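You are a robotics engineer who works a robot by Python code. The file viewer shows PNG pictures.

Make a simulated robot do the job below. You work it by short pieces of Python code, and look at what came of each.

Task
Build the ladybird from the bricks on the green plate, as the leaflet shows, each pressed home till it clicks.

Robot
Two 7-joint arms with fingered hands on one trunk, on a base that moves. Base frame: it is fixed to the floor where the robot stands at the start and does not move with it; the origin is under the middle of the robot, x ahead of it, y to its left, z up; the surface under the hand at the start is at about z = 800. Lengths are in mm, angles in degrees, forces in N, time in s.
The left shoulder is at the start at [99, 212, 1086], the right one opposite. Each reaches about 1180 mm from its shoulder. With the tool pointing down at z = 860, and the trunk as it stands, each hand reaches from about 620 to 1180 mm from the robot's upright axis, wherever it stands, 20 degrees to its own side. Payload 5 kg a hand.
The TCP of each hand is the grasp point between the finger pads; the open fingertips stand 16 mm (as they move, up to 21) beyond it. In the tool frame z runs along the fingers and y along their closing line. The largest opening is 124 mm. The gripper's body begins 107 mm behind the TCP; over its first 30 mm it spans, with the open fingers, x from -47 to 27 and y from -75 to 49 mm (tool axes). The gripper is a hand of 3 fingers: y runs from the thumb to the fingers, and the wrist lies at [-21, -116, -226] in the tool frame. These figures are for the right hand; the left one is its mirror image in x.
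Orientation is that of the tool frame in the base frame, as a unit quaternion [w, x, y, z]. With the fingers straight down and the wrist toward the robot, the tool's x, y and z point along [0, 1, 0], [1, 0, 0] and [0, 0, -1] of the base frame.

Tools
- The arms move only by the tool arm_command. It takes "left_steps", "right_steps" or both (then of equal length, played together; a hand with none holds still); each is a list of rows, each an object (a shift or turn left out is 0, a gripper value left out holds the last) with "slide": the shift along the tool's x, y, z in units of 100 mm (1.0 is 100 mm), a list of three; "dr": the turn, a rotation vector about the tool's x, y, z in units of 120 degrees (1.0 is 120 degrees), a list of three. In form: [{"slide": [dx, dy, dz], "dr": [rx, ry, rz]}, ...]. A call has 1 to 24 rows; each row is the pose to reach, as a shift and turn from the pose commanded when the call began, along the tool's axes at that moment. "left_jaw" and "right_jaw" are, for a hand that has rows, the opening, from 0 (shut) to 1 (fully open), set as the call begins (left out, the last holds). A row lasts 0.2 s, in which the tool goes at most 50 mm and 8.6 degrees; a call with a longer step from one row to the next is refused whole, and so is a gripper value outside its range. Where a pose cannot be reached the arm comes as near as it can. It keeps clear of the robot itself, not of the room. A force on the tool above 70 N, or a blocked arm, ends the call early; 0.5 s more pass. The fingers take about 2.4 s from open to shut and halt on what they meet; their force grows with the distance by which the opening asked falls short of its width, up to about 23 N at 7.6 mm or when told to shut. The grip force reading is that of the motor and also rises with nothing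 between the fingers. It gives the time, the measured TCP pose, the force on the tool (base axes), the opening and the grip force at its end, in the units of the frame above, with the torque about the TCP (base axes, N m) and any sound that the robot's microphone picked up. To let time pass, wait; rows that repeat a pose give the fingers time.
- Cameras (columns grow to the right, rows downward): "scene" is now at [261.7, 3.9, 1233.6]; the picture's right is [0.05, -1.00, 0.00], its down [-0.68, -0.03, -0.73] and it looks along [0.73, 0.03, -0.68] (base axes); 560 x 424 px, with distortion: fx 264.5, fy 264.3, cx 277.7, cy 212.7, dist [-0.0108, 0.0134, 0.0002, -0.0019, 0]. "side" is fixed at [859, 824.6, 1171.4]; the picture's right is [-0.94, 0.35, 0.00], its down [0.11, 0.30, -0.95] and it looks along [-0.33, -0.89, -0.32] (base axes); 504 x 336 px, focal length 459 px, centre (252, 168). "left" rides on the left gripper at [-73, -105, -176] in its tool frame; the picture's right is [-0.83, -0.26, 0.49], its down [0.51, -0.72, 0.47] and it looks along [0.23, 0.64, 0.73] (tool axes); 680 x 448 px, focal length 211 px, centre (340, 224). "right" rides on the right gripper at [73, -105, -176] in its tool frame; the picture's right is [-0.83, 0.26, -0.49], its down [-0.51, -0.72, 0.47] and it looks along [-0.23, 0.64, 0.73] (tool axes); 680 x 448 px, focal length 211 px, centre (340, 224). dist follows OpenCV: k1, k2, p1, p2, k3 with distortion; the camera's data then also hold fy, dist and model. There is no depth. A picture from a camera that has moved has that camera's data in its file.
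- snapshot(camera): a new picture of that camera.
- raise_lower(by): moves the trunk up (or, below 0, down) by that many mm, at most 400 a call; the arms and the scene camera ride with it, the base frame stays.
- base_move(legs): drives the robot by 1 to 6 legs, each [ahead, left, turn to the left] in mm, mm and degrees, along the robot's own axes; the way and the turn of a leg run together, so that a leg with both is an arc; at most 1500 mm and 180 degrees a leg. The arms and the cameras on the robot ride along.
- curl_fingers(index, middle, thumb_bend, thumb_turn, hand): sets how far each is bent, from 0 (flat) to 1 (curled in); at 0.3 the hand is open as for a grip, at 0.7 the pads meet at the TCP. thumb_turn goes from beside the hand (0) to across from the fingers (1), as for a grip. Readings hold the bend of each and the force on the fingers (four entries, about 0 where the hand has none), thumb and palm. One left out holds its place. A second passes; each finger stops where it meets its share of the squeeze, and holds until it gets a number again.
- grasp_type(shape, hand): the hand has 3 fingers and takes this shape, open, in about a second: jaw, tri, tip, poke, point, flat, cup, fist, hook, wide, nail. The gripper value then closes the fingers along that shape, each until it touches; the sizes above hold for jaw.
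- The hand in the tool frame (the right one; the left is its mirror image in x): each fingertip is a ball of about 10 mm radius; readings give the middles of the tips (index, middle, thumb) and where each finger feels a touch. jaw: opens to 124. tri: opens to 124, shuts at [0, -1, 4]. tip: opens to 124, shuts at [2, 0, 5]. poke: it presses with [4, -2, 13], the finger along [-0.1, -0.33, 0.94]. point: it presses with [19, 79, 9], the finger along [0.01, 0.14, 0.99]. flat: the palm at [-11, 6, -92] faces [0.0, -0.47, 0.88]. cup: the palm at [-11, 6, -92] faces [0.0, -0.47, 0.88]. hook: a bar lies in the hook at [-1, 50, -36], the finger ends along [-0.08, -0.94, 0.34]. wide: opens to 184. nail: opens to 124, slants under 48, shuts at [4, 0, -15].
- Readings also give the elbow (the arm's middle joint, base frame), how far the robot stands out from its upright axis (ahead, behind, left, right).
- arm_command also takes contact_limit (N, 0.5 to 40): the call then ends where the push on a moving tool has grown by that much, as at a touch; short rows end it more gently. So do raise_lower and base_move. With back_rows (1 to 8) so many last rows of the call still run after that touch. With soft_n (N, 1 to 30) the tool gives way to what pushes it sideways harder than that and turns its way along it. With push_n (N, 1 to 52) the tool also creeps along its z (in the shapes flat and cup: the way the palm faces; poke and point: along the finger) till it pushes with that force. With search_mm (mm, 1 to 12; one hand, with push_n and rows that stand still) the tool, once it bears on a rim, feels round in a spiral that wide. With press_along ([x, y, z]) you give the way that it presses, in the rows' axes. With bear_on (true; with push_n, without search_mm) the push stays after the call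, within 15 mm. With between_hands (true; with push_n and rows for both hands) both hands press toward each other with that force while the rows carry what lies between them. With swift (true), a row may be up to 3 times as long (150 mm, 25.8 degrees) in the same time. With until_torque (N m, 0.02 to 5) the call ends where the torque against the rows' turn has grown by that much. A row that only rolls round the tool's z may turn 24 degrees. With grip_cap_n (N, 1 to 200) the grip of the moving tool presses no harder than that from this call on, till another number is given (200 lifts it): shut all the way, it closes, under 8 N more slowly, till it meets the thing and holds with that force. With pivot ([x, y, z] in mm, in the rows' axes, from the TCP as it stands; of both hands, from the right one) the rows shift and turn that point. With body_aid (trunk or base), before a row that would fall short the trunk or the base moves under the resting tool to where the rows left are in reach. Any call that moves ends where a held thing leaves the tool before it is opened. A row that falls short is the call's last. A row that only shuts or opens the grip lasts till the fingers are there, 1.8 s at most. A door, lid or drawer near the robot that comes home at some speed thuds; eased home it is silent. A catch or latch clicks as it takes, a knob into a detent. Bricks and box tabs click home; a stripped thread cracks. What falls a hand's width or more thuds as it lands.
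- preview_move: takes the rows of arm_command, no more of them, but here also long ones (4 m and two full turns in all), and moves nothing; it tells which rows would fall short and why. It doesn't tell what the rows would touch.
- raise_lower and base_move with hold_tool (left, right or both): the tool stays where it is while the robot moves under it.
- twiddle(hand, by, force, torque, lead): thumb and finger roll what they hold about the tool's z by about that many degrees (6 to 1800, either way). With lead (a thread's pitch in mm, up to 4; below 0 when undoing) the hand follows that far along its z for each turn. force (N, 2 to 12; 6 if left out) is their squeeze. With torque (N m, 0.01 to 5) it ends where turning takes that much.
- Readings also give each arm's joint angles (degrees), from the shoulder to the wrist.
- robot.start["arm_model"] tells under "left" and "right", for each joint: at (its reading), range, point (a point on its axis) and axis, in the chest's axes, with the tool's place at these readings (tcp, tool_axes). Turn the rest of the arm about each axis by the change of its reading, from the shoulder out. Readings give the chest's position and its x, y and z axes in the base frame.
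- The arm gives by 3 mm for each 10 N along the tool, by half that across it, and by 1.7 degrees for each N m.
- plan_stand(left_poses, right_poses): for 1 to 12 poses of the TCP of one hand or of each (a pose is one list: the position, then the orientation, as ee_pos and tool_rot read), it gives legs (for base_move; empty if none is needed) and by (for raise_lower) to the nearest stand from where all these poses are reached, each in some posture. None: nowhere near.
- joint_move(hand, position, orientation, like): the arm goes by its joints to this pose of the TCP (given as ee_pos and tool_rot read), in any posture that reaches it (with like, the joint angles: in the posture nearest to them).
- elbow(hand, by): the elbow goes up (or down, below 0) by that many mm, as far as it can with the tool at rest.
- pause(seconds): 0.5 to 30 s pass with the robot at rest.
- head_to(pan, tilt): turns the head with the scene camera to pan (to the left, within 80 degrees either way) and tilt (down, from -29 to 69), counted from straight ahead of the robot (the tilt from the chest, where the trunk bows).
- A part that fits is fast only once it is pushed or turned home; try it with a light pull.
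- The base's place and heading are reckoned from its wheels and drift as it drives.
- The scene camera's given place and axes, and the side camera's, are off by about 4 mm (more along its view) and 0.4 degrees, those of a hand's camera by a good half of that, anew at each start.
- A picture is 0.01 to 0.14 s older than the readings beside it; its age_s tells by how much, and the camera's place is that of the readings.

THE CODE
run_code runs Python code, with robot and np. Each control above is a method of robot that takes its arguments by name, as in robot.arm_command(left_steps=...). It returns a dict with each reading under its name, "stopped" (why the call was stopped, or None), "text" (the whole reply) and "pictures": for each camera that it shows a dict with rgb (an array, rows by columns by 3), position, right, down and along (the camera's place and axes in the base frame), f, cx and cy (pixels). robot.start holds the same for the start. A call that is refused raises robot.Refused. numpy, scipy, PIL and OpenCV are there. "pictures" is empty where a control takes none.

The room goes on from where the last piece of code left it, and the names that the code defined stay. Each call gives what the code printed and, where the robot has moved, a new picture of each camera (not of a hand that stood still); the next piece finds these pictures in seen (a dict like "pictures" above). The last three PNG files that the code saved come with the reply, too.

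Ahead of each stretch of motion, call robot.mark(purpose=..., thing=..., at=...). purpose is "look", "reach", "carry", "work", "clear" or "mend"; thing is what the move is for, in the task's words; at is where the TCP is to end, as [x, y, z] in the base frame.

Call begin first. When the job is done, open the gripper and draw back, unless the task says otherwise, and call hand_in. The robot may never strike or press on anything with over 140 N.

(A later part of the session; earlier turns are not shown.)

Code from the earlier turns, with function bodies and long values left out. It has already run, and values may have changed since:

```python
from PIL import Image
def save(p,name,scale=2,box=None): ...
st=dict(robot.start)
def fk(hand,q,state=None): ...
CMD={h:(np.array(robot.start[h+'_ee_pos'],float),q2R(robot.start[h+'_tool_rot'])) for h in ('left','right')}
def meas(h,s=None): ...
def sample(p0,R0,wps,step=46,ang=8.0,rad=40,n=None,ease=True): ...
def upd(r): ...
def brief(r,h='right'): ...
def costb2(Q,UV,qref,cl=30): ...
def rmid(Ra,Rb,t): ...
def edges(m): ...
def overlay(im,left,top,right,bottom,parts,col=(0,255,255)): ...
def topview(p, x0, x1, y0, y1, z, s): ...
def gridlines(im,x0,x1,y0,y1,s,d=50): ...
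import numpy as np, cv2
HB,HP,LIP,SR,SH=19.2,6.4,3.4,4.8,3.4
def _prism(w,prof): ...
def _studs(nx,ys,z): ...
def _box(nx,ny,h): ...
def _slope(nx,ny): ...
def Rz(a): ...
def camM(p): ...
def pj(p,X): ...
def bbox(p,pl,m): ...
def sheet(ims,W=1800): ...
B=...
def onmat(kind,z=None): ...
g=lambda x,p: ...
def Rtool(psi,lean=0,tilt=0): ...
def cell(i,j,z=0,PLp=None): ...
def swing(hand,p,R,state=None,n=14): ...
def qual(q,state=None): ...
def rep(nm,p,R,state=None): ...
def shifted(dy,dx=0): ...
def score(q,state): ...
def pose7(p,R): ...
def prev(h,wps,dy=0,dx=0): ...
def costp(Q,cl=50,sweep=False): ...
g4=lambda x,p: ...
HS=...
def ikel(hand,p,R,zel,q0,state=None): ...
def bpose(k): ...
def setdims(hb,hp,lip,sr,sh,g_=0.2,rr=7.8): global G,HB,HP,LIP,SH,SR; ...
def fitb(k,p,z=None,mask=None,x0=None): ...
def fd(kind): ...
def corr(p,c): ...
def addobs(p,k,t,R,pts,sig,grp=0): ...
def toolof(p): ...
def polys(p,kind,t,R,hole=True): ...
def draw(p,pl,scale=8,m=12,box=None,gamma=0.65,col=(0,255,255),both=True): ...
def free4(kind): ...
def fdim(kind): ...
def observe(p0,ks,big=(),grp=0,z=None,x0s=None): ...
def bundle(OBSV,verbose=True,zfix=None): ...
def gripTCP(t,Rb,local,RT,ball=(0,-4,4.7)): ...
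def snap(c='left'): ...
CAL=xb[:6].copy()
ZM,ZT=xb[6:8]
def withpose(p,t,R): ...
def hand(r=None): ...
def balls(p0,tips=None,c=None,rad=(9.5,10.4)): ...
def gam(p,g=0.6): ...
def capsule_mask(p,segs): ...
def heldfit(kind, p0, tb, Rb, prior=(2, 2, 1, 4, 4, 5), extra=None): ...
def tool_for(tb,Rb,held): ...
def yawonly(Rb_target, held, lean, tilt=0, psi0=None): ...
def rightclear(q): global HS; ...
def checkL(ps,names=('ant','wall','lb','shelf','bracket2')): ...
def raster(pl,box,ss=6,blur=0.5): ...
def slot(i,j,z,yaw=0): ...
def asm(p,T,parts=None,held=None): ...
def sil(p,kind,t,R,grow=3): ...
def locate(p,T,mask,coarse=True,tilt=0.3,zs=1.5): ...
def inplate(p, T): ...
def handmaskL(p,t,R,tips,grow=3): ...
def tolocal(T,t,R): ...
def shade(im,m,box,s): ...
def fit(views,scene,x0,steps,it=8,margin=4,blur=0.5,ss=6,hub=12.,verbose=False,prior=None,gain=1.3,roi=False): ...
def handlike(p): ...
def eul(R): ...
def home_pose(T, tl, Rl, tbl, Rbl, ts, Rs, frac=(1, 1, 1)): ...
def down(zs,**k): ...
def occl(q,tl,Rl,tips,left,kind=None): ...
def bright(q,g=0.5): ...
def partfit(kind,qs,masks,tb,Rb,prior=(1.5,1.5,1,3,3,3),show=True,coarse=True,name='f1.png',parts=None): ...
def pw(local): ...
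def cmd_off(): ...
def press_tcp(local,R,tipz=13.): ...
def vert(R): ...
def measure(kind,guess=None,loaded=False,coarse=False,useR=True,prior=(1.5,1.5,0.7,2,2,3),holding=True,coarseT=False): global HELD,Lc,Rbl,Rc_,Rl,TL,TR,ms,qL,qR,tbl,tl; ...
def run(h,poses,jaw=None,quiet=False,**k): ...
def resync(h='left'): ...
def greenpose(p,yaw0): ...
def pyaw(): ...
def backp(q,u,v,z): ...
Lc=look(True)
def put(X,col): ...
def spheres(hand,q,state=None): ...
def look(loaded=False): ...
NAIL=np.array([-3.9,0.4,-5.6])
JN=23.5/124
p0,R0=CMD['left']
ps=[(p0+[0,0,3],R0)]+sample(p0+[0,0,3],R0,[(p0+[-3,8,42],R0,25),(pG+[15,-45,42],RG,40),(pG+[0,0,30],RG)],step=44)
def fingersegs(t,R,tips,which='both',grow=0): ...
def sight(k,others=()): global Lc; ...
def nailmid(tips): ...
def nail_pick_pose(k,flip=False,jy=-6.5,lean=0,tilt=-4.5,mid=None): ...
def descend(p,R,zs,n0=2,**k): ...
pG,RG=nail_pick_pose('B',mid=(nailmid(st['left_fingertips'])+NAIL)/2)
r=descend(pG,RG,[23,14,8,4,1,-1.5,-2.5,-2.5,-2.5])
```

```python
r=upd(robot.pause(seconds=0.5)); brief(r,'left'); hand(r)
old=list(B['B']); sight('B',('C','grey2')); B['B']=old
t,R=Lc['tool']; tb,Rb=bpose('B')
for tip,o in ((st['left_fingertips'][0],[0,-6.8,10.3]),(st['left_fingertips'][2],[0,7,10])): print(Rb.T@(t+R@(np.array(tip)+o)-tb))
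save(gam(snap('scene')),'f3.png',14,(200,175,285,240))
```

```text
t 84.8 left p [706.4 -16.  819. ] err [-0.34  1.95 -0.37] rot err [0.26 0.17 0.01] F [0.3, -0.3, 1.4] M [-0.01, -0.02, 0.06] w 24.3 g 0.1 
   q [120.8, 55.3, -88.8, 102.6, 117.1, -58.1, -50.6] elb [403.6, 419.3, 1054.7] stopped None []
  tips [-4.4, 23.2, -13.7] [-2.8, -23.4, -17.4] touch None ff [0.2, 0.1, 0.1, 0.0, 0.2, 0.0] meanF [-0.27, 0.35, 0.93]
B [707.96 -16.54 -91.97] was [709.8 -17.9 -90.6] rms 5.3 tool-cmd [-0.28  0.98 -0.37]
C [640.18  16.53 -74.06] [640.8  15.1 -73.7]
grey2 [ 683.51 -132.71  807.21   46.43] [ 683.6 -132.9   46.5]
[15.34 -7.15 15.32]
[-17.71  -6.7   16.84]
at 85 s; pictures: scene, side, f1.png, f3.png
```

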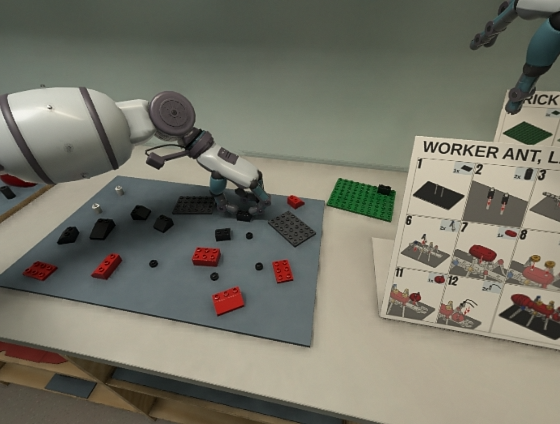

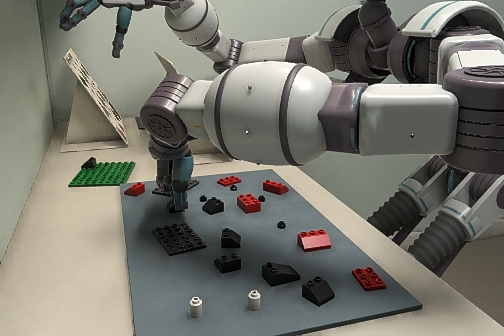

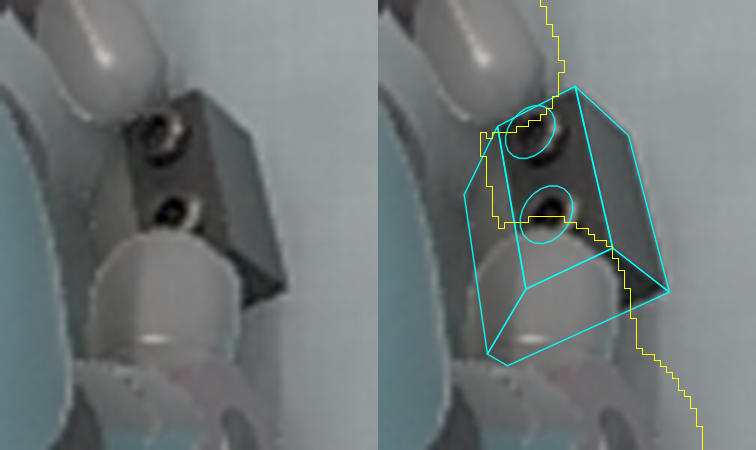

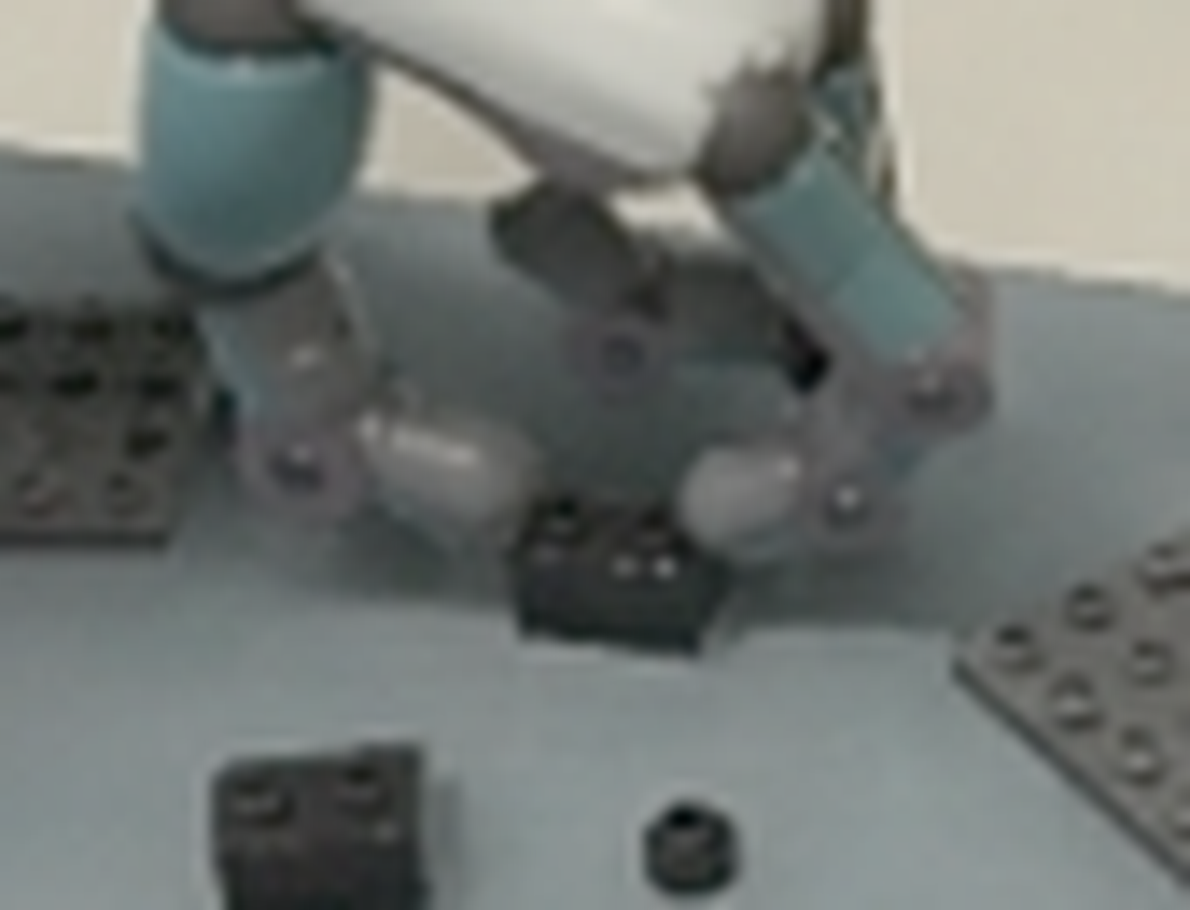

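```python
ZM=807.8; B['B'][1:]=[709.4,-17.4,-91.4]
pG,RG=nail_pick_pose('B',mid=nailmid(st['left_fingertips']),tilt=-5.5); pG[2]+=1.7; pG[1]-=0.7; print(pG)
r=descend(pG,RG,[-1.5,0,0])
r=run('left',[(pG,RG)]*4,jaw=0,grip_cap_n=7); hand(r)
```

```text
[706.51 -18.42 823.37]
t 85.4 left p [707.2 -18.5 824.1] err [ 0.69 -0.08  0.73] rot err [ 0.11  0.03 -0.03] F [-0.1, -0.2, -0.4] M [0.0, 0.0, 0.02] w 24.1 g 0.1 
   q [120.3, 55.4, -88.0, 102.4, 118.3, -58.3, -52.1] elb [403.7, 418.4, 1056.2] stopped None ["left joints allow a turn about the tool's z of: [140.0, -190.0]"]
  tips [-4.4, 22.1, -13.5] [-2.8, -23.4, -17.4] touch None ff [0.0, 0.0, 0.0, 0.0, 0.0, 0.0] meanF None
  above target [ 0.69 -0.08  0.73]
t 88.1 left p [707.3 -18.5 824.1] err [ 0.79 -0.08  0.73] rot err [ 0.11  0.14 -0.03] F [0.2, -0.4, 0.3] M [-0.01, 0.02, -0.04] w 0.3 g 6.5 
   q [120.3, 55.4, -88.0, 102.3, 118.3, -58.4, -52.1] elb [403.7, 418.4, 1056.2] stopped None ["left joints allow a turn about the tool's z of: [140.0, -190.0]"]
  tips [-7.4, 4.4, -15.7] [-3.7, -7.6, -16.5] touch None ff [0.0, 0.0, 0.1, 0.1, 0.0, 0.0] meanF [-0.03, -0.04, 0.05]
at 88 s; pictures: scene, left, side
```

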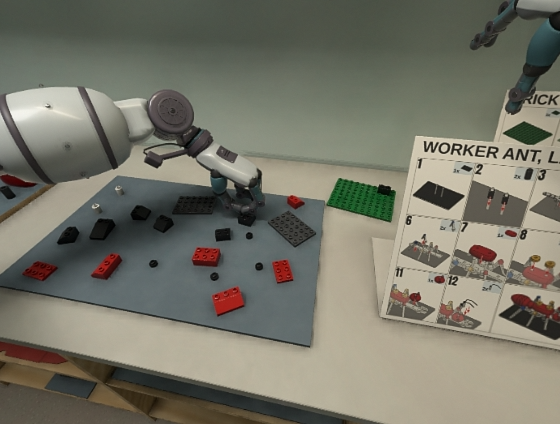

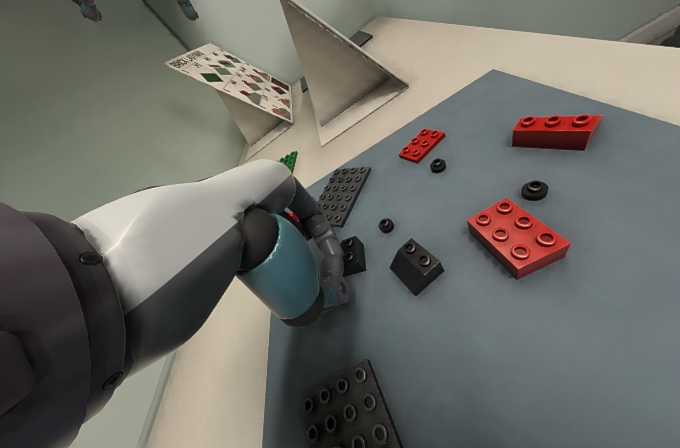

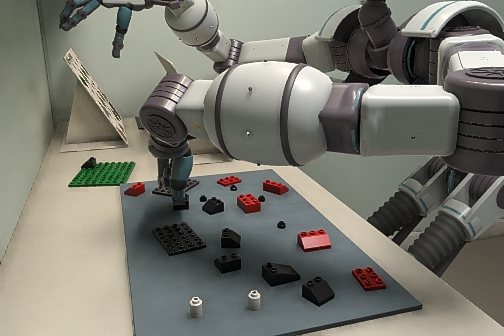

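```python
robot.mark(purpose='mend',thing='black slope brick (leg 2)',at=[700,-18,845])
p0,R0=CMD['left']; JN=31/124
r=run('left',[(p0+[x,0,z],R0) for x,z in ((0,4),(0,12),(-1,19),(-2,22))],jaw=JN); hand(r)
```

```text
t 89.4 left p [705.1 -19.3 845.7] err [ 0.59 -0.88  0.33] rot err [ 0.11  0.14 -0.03] F [0.3, -1.0, 0.3] M [0.02, 0.02, 0.0] w 31.1 g 0.0 
   q [121.5, 55.6, -86.8, 102.9, 118.6, -59.9, -50.6] elb [400.2, 419.9, 1064.2] stopped None ["left joints allow a turn about the tool's z of: [140.0, -190.0]"]
  tips [-4.0, 25.1, -14.7] [-3.7, -26.6, -15.6] touch None ff [0.0, 0.0, 0.0, 0.1, 0.1, 0.0] meanF None
at 89 s; pictures: scene, left, side
```

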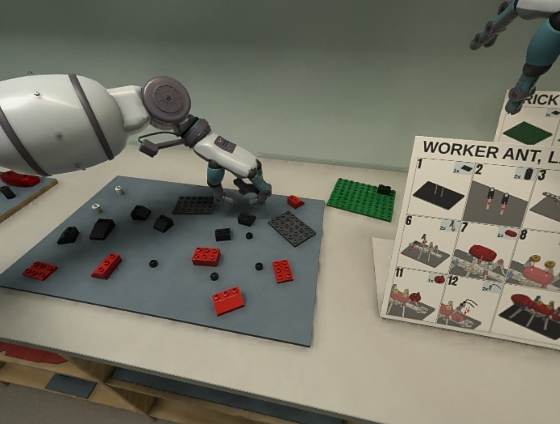

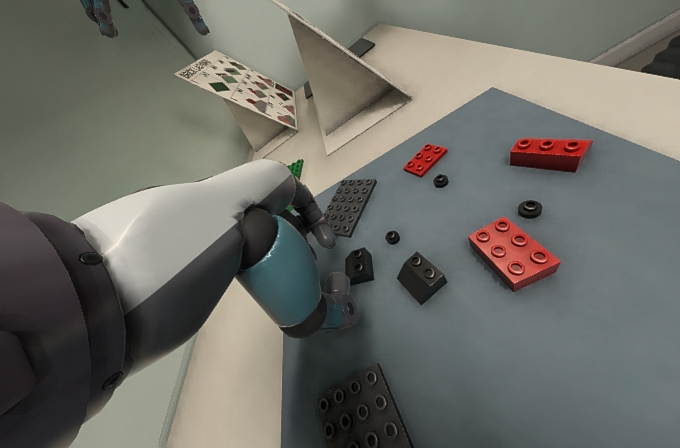

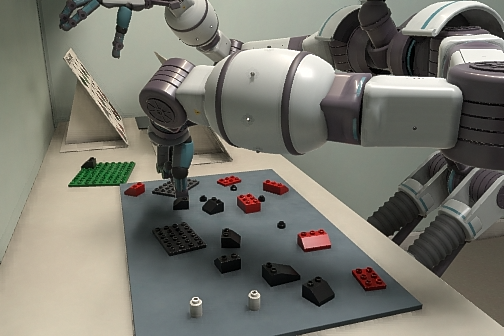

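```python
B['B'][1:]=[699,-18,-91]; sight('B'); sight('B',('C','grey2'))
```

```text
B [ 694.87  -25.61 -103.43] was [699 -18 -91] rms 5.5 tool-cmd [ 0.49 -0.32 -0.  ]
B [ 694.87  -25.59 -103.3 ] was [ 694.9  -25.6 -103.4] rms 5.5 tool-cmd [ 0.49 -0.32 -0.  ]
C [640.41  15.77 -73.87] [640.8  15.1 -73.7]
grey2 [ 683.56 -133.42  806.88   46.47] [ 683.6 -132.9   46.5]
at 89 s; pictures: f1.png
```

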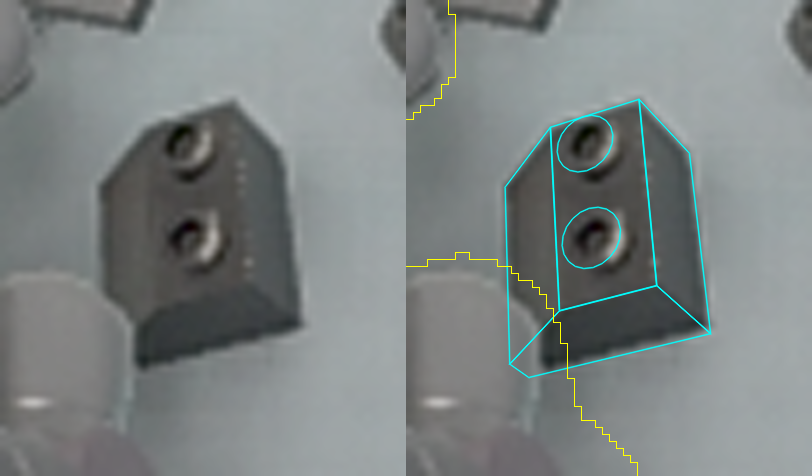

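```python
ZM=807.0; sight('B')
NAIL=np.array([-3.8,0.1,-5.5])
def nail_pick_pose(k,flip=False,jy=-6.5,lean=0,tilt=-3.3,depth=3.5,skew=1.5):
    t,Rb=bpose(k); R=Rtool(B[k][3]+(180 if flip else 0)+skew,lean,tilt)
    return t+Rb@np.array([0,jy,HB-depth])-R@NAIL,R
pG,RG=nail_pick_pose('B'); print(pG)
r=descend(pG,RG,[26,21,14,8,3,0.5,0],n0=3)
r=run('left',[(pG,RG)]*3,jaw=0,grip_cap_n=7); hand(r)
```

```text
B [ 695.07  -26.19 -103.27] was [ 694.9  -25.6 -103.3] rms 5.3 tool-cmd [ 0.49 -0.32 -0.  ]
[692.42 -25.68 817.2 ]
t 91.0 left p [692.7 -25.6 816.4] err [ 0.28  0.08 -0.8 ] rot err [-0.17 -0.09  0.17] F [-0.7, 0.0, -0.3] M [-0.01, 0.01, -0.02] w 31.1 g 0.0 
   q [119.1, 52.5, -86.9, 100.5, 120.0, -65.9, -61.5] elb [418.0, 401.6, 1051.9] stopped None ["left joints allow a turn about the tool's z of: [130.0, -200.0]"]
  tips [-4.0, 25.1, -14.7] [-3.7, -26.6, -15.6] touch None ff [0.1, 0.0, 0.0, 0.0, 0.0, 0.0] meanF None
  above target [ 0.28  0.08 -0.8 ]
t 92.3 left p [693.9 -25.8 819.2] err [ 1.48 -0.12  2.  ] rot err [-0.16 -0.08  0.3 ] F [0.2, 0.2, 5.7] M [-0.05, 0.1, 0.0] w 21.0 g 4.8 
   q [119.2, 52.5, -86.8, 100.5, 120.1, -66.0, -61.4] elb [417.6, 398.7, 1050.7] stopped None ["left joints allow a turn about the tool's z of: [130.0, -200.0]"]
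  tips [-5.5, 17.1, -16.0] [-3.7, -21.1, -17.1] touch [[-7.8, 12.8, -11.4], None, [-4.9, -13.5, -6.9]] ff [3.7, 0.0, 0.1, 0.0, 1.0, 0.0] meanF [0.12, 0.05, 2.86]
at 92 s; pictures: scene, left, side, f1.png
```

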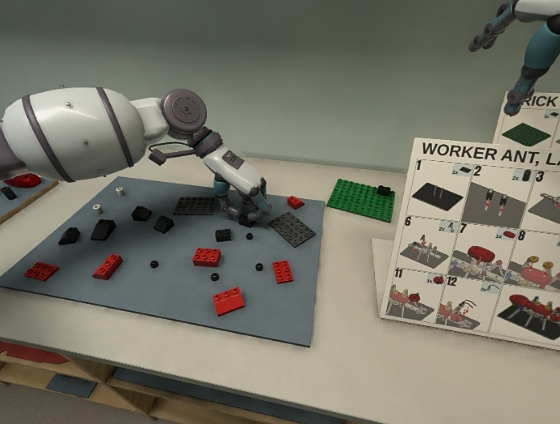

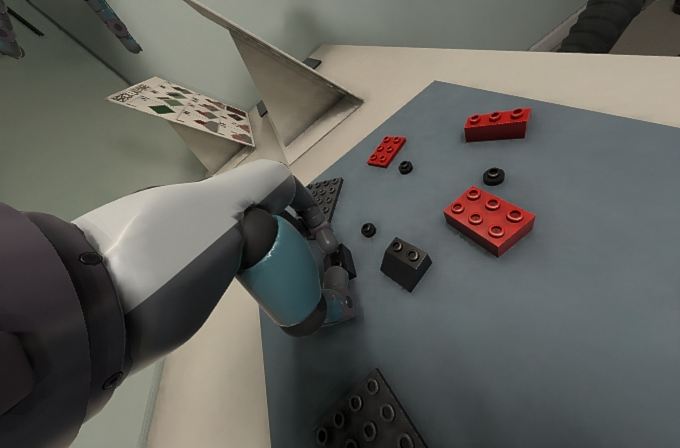

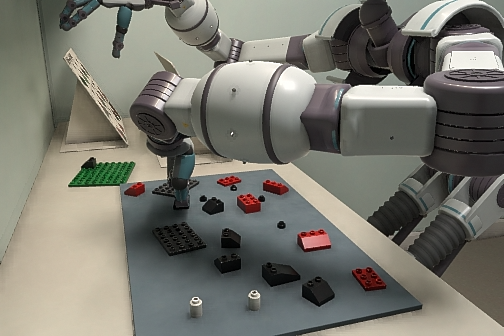

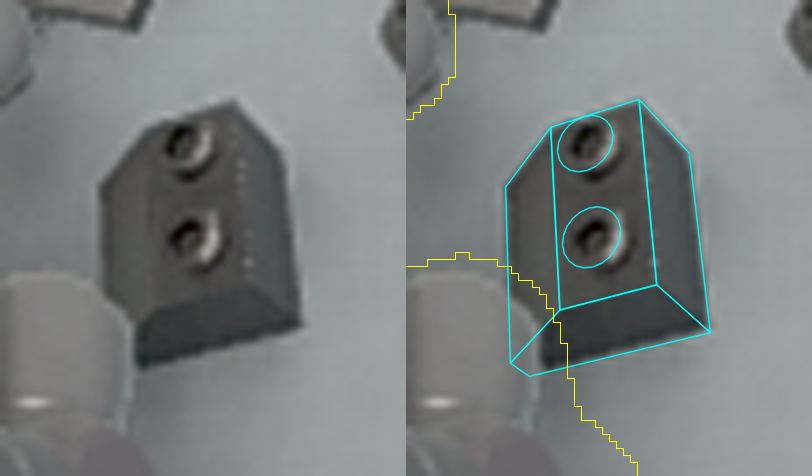

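```python
r=upd(robot.pause(seconds=0.5)); brief(r,'left'); hand(r)
Lc=look(True); t,R=Lc['tool']; tb,Rb=bpose('B'); pL=corr(Lc,CAL)
for tip in st['left_fingertips'][::2]: print('tip',Rb.T@(t+R@np.array(tip)-tb))
for tip in (st['left_touch'] or [None]*3)[::2]:
    if tip: print('touch',Rb.T@(t+R@np.array(tip)-tb))
Image.fromarray(draw(pL,balls(Lc)+polys(pL,'leg',tb,Rb),10,box=(305,220,380,310),gamma=0.5)).save('f1.png')
save(gam(snap('scene')),'f3.png',16,(210,185,280,240)); save(gam(snap('side')),'f2.png',16,(150,170,215,225))
```

```text
t 92.8 left p [693.8 -25.7 819.2] err [ 1.38 -0.02  2.  ] rot err [-0.16 -0.08  0.3 ] F [-1.4, 0.4, 4.0] M [0.0, 0.05, 0.0] w 19.2 g 5.3 
   q [119.2, 52.5, -86.8, 100.4, 120.1, -66.0, -61.4] elb [419.9, 402.7, 1052.7] stopped None []
  tips [-5.5, 17.1, -16.0] [-3.7, -21.1, -17.1] touch None ff [0.0, 0.0, 0.0, 0.1, 0.1, 0.0] meanF [0.83, 0.18, 5.44]
tip [16.01 -6.8  28.99]
tip [-22.22  -6.18  27.79]
touch [12.07 -9.22 24.14]
touch [-13.99  -7.12  18.06]
at 93 s; pictures: scene, side, f1.png, f3.png, f2.png
```

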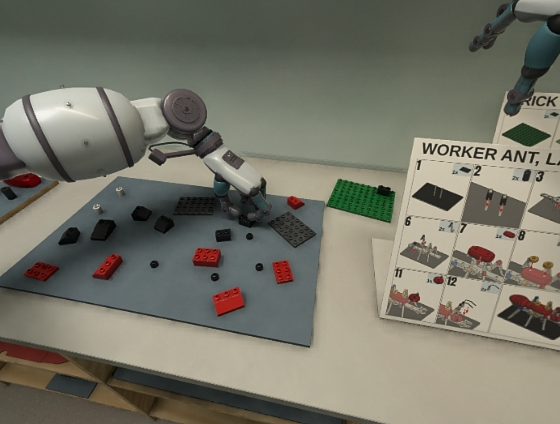

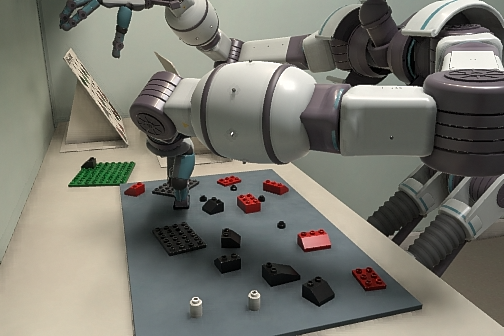

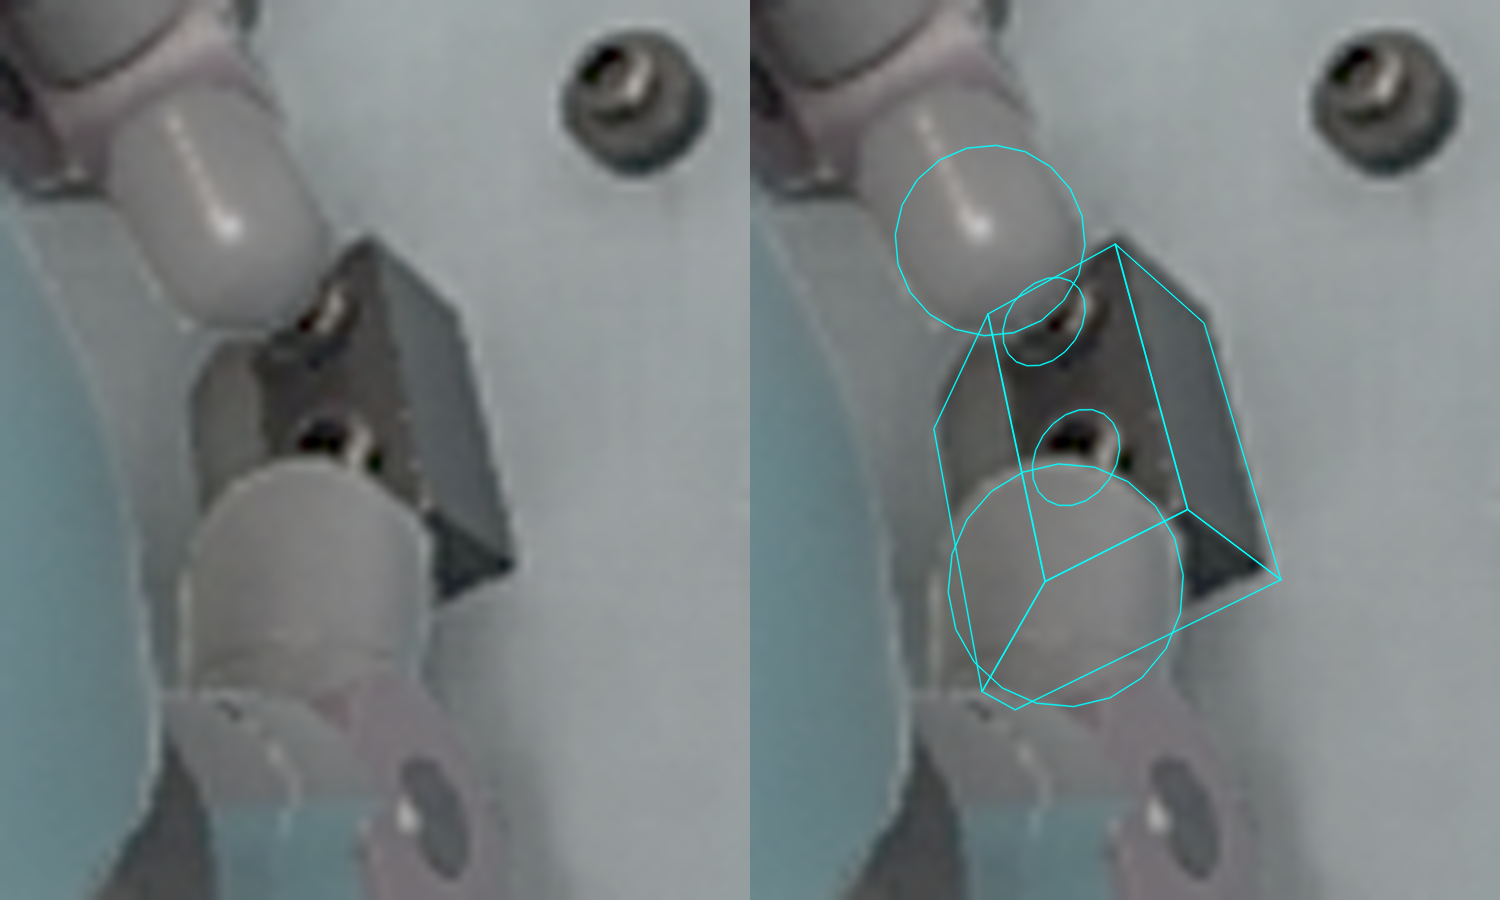

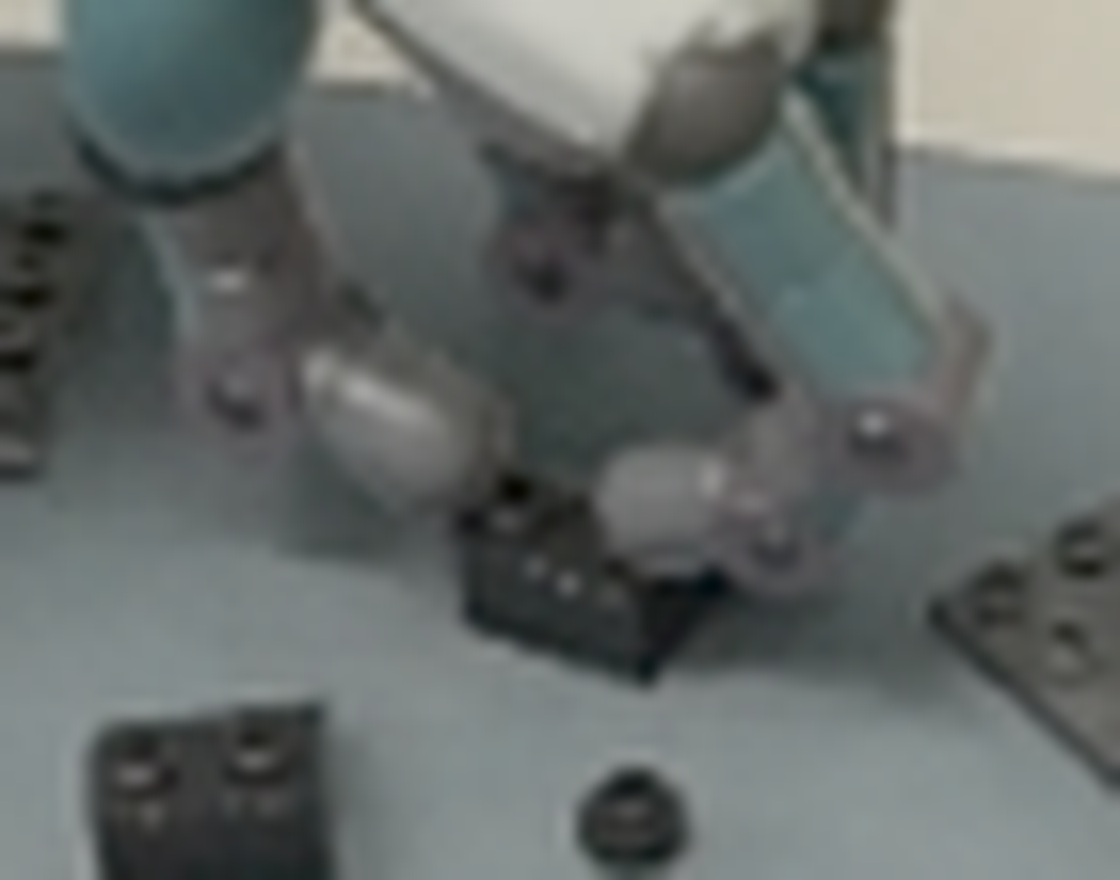

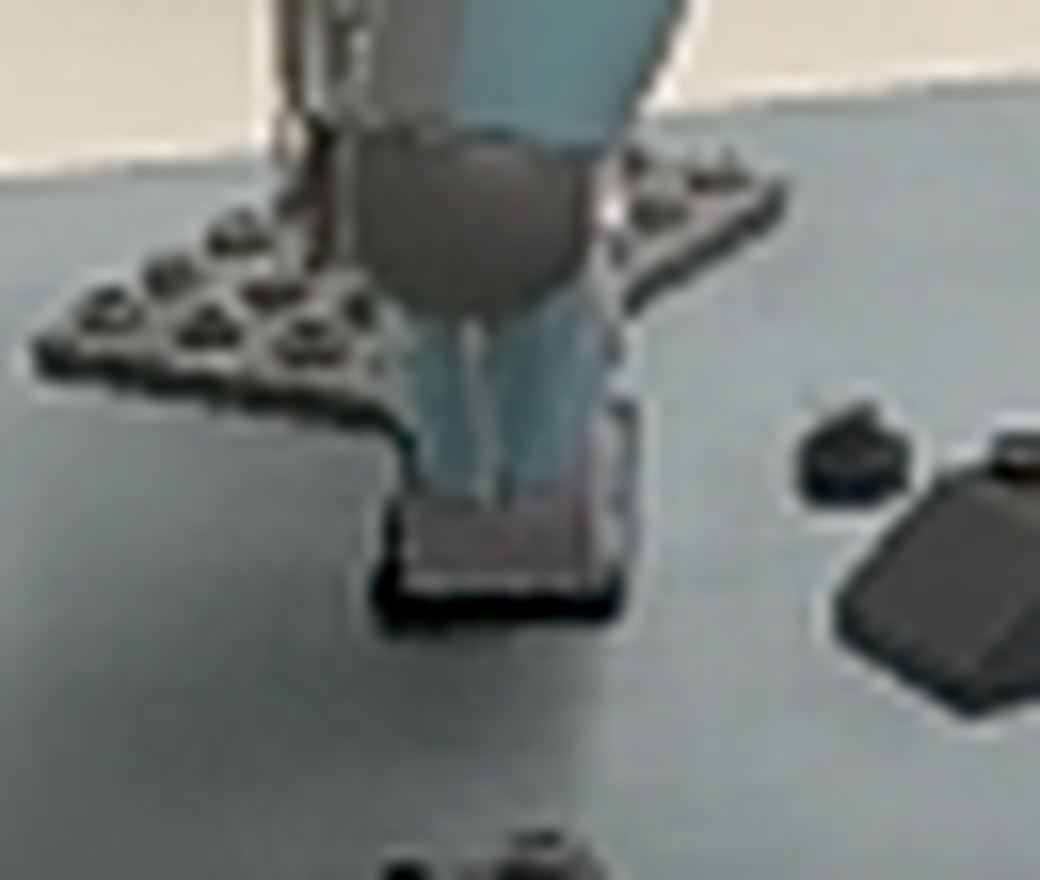

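```python
import inspect
pL=snap('left'); pS=snap('scene'); pSd=snap('side')
save(pL,'a.png',scale=2)
save(pL,'b.png',scale=6,box=(220,130,420,300))
save(pS,'c.png',scale=2)
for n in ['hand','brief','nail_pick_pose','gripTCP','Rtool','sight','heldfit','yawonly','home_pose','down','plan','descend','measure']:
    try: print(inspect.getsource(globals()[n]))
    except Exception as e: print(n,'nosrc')
print({k:v for k,v in st.items() if k not in('text','pictures')})
```

```text
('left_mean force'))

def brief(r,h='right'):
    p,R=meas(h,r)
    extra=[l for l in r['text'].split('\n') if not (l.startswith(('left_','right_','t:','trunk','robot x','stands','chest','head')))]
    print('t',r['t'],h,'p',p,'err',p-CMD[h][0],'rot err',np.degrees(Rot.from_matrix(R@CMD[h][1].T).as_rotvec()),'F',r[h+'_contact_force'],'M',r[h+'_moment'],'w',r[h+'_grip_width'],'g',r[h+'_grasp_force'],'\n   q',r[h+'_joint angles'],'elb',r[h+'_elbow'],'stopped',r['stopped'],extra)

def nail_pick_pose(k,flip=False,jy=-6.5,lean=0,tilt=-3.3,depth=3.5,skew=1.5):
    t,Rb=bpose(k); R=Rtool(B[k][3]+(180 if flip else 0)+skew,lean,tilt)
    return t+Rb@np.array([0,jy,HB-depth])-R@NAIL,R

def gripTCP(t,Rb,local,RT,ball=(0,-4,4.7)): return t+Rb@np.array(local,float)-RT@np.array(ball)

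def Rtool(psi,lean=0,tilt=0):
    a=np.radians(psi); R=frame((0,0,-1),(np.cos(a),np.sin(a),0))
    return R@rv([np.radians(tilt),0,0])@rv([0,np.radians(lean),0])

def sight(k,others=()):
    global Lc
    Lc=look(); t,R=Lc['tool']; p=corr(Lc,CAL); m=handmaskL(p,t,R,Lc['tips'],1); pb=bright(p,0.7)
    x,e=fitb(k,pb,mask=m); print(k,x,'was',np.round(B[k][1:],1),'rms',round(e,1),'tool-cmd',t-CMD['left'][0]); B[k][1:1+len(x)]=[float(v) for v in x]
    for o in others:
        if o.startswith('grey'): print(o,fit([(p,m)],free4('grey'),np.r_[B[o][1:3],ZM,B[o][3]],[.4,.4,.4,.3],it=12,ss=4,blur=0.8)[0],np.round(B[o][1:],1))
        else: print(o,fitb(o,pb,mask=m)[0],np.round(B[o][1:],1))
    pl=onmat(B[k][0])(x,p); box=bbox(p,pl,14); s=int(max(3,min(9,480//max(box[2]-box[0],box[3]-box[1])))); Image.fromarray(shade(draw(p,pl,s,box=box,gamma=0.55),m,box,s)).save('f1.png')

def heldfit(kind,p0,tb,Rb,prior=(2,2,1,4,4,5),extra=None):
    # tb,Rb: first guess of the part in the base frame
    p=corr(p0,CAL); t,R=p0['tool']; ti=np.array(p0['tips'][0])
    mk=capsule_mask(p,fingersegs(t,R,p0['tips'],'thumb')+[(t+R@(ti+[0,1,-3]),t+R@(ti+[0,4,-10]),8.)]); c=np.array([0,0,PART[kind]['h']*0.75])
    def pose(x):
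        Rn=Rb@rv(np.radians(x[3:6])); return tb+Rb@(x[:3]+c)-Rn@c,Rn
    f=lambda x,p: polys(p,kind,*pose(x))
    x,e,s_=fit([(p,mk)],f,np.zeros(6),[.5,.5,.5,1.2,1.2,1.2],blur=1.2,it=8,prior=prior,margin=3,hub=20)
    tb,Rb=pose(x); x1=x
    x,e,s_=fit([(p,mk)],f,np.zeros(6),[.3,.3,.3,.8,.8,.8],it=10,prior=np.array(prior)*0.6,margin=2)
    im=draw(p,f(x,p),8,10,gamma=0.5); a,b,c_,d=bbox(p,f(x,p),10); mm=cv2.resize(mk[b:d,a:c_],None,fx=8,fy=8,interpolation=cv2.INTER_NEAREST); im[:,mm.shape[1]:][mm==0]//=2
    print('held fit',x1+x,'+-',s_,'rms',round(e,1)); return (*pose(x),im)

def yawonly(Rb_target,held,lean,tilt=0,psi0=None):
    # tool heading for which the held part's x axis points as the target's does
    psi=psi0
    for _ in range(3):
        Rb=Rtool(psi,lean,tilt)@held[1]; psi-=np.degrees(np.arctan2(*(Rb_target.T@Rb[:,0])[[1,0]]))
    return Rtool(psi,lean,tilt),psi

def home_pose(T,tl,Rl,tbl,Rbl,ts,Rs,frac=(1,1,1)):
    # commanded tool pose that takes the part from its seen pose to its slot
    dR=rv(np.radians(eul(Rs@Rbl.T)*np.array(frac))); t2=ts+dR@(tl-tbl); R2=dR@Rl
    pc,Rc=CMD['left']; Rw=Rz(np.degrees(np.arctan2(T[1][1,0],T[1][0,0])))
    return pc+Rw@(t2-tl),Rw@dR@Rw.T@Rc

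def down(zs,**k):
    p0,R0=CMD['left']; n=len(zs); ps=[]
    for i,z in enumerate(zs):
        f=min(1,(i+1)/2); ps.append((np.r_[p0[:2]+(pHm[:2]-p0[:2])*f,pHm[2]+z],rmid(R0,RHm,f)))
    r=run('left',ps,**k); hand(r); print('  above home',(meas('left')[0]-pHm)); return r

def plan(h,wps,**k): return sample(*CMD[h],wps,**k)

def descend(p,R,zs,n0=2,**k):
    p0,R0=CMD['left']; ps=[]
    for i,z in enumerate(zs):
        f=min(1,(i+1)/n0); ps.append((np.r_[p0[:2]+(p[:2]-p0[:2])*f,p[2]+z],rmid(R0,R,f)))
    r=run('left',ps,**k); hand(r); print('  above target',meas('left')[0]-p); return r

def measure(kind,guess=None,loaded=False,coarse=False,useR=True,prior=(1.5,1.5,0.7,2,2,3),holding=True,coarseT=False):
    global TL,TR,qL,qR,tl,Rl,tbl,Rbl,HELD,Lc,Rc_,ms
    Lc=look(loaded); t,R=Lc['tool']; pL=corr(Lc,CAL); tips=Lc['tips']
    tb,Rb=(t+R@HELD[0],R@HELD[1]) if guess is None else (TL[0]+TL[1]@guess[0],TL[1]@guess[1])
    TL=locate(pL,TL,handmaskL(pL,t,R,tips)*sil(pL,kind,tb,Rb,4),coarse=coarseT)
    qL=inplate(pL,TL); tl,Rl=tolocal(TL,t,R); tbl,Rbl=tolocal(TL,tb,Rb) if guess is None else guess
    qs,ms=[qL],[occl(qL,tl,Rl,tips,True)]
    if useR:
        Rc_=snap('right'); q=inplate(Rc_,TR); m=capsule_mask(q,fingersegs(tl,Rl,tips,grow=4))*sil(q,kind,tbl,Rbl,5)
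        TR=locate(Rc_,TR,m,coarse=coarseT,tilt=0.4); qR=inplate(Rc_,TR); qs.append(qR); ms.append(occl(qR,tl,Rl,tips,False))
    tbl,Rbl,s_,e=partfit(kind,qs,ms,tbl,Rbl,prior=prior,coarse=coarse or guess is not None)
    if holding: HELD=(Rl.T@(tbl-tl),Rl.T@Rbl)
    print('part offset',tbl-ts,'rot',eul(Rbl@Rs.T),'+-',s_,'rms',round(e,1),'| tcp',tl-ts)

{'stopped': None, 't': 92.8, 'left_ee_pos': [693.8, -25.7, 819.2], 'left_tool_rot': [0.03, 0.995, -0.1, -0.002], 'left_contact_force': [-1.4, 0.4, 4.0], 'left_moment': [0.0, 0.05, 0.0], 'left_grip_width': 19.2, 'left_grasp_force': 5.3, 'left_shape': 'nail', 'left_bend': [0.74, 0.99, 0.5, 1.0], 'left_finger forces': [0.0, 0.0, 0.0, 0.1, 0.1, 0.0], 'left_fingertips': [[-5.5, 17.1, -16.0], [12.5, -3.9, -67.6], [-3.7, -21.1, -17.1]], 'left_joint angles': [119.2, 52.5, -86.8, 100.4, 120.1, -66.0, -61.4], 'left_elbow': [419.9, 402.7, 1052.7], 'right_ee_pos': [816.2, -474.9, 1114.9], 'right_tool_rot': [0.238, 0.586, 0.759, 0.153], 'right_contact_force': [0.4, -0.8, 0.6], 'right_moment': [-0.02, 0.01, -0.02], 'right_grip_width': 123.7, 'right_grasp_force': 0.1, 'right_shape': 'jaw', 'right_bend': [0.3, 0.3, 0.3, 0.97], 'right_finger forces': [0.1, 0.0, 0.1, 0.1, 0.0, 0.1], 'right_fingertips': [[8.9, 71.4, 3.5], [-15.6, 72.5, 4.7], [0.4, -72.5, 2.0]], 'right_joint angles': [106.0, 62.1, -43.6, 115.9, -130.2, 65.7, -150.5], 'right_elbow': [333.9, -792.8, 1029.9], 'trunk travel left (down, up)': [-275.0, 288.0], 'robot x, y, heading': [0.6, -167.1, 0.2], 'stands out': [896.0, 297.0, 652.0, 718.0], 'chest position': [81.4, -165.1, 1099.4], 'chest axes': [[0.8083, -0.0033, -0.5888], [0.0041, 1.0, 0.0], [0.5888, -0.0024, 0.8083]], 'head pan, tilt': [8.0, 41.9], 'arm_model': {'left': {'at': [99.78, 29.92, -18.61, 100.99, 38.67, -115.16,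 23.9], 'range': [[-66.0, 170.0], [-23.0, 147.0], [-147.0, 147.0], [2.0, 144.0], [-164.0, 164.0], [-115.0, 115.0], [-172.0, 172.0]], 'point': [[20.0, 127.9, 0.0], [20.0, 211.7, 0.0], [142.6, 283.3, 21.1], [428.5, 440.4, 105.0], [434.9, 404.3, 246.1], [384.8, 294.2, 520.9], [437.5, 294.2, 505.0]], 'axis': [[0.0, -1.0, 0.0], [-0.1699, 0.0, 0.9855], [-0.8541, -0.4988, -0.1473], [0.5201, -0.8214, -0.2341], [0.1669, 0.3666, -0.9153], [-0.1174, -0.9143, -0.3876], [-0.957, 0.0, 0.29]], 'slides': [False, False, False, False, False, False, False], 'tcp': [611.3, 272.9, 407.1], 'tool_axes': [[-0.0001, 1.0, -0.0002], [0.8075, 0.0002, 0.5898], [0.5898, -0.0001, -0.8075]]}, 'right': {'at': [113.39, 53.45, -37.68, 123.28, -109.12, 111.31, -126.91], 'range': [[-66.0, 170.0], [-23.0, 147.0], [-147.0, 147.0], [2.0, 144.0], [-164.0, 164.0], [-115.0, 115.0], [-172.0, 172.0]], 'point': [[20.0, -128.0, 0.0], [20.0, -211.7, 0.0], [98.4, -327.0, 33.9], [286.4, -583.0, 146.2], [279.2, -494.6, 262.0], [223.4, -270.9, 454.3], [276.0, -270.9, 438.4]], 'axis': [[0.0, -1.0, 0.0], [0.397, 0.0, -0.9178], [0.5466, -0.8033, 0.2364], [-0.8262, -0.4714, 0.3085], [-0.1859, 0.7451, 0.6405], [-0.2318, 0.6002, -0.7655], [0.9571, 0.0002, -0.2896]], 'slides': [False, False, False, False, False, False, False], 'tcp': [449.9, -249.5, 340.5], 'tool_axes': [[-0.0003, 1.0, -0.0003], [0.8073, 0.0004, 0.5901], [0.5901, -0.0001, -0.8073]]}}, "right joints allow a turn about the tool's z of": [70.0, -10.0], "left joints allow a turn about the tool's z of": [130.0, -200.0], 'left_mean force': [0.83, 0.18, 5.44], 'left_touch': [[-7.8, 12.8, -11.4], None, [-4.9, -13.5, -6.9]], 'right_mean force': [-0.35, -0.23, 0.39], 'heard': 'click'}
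at 93 s; pictures: a.png, b.png, c.png
```

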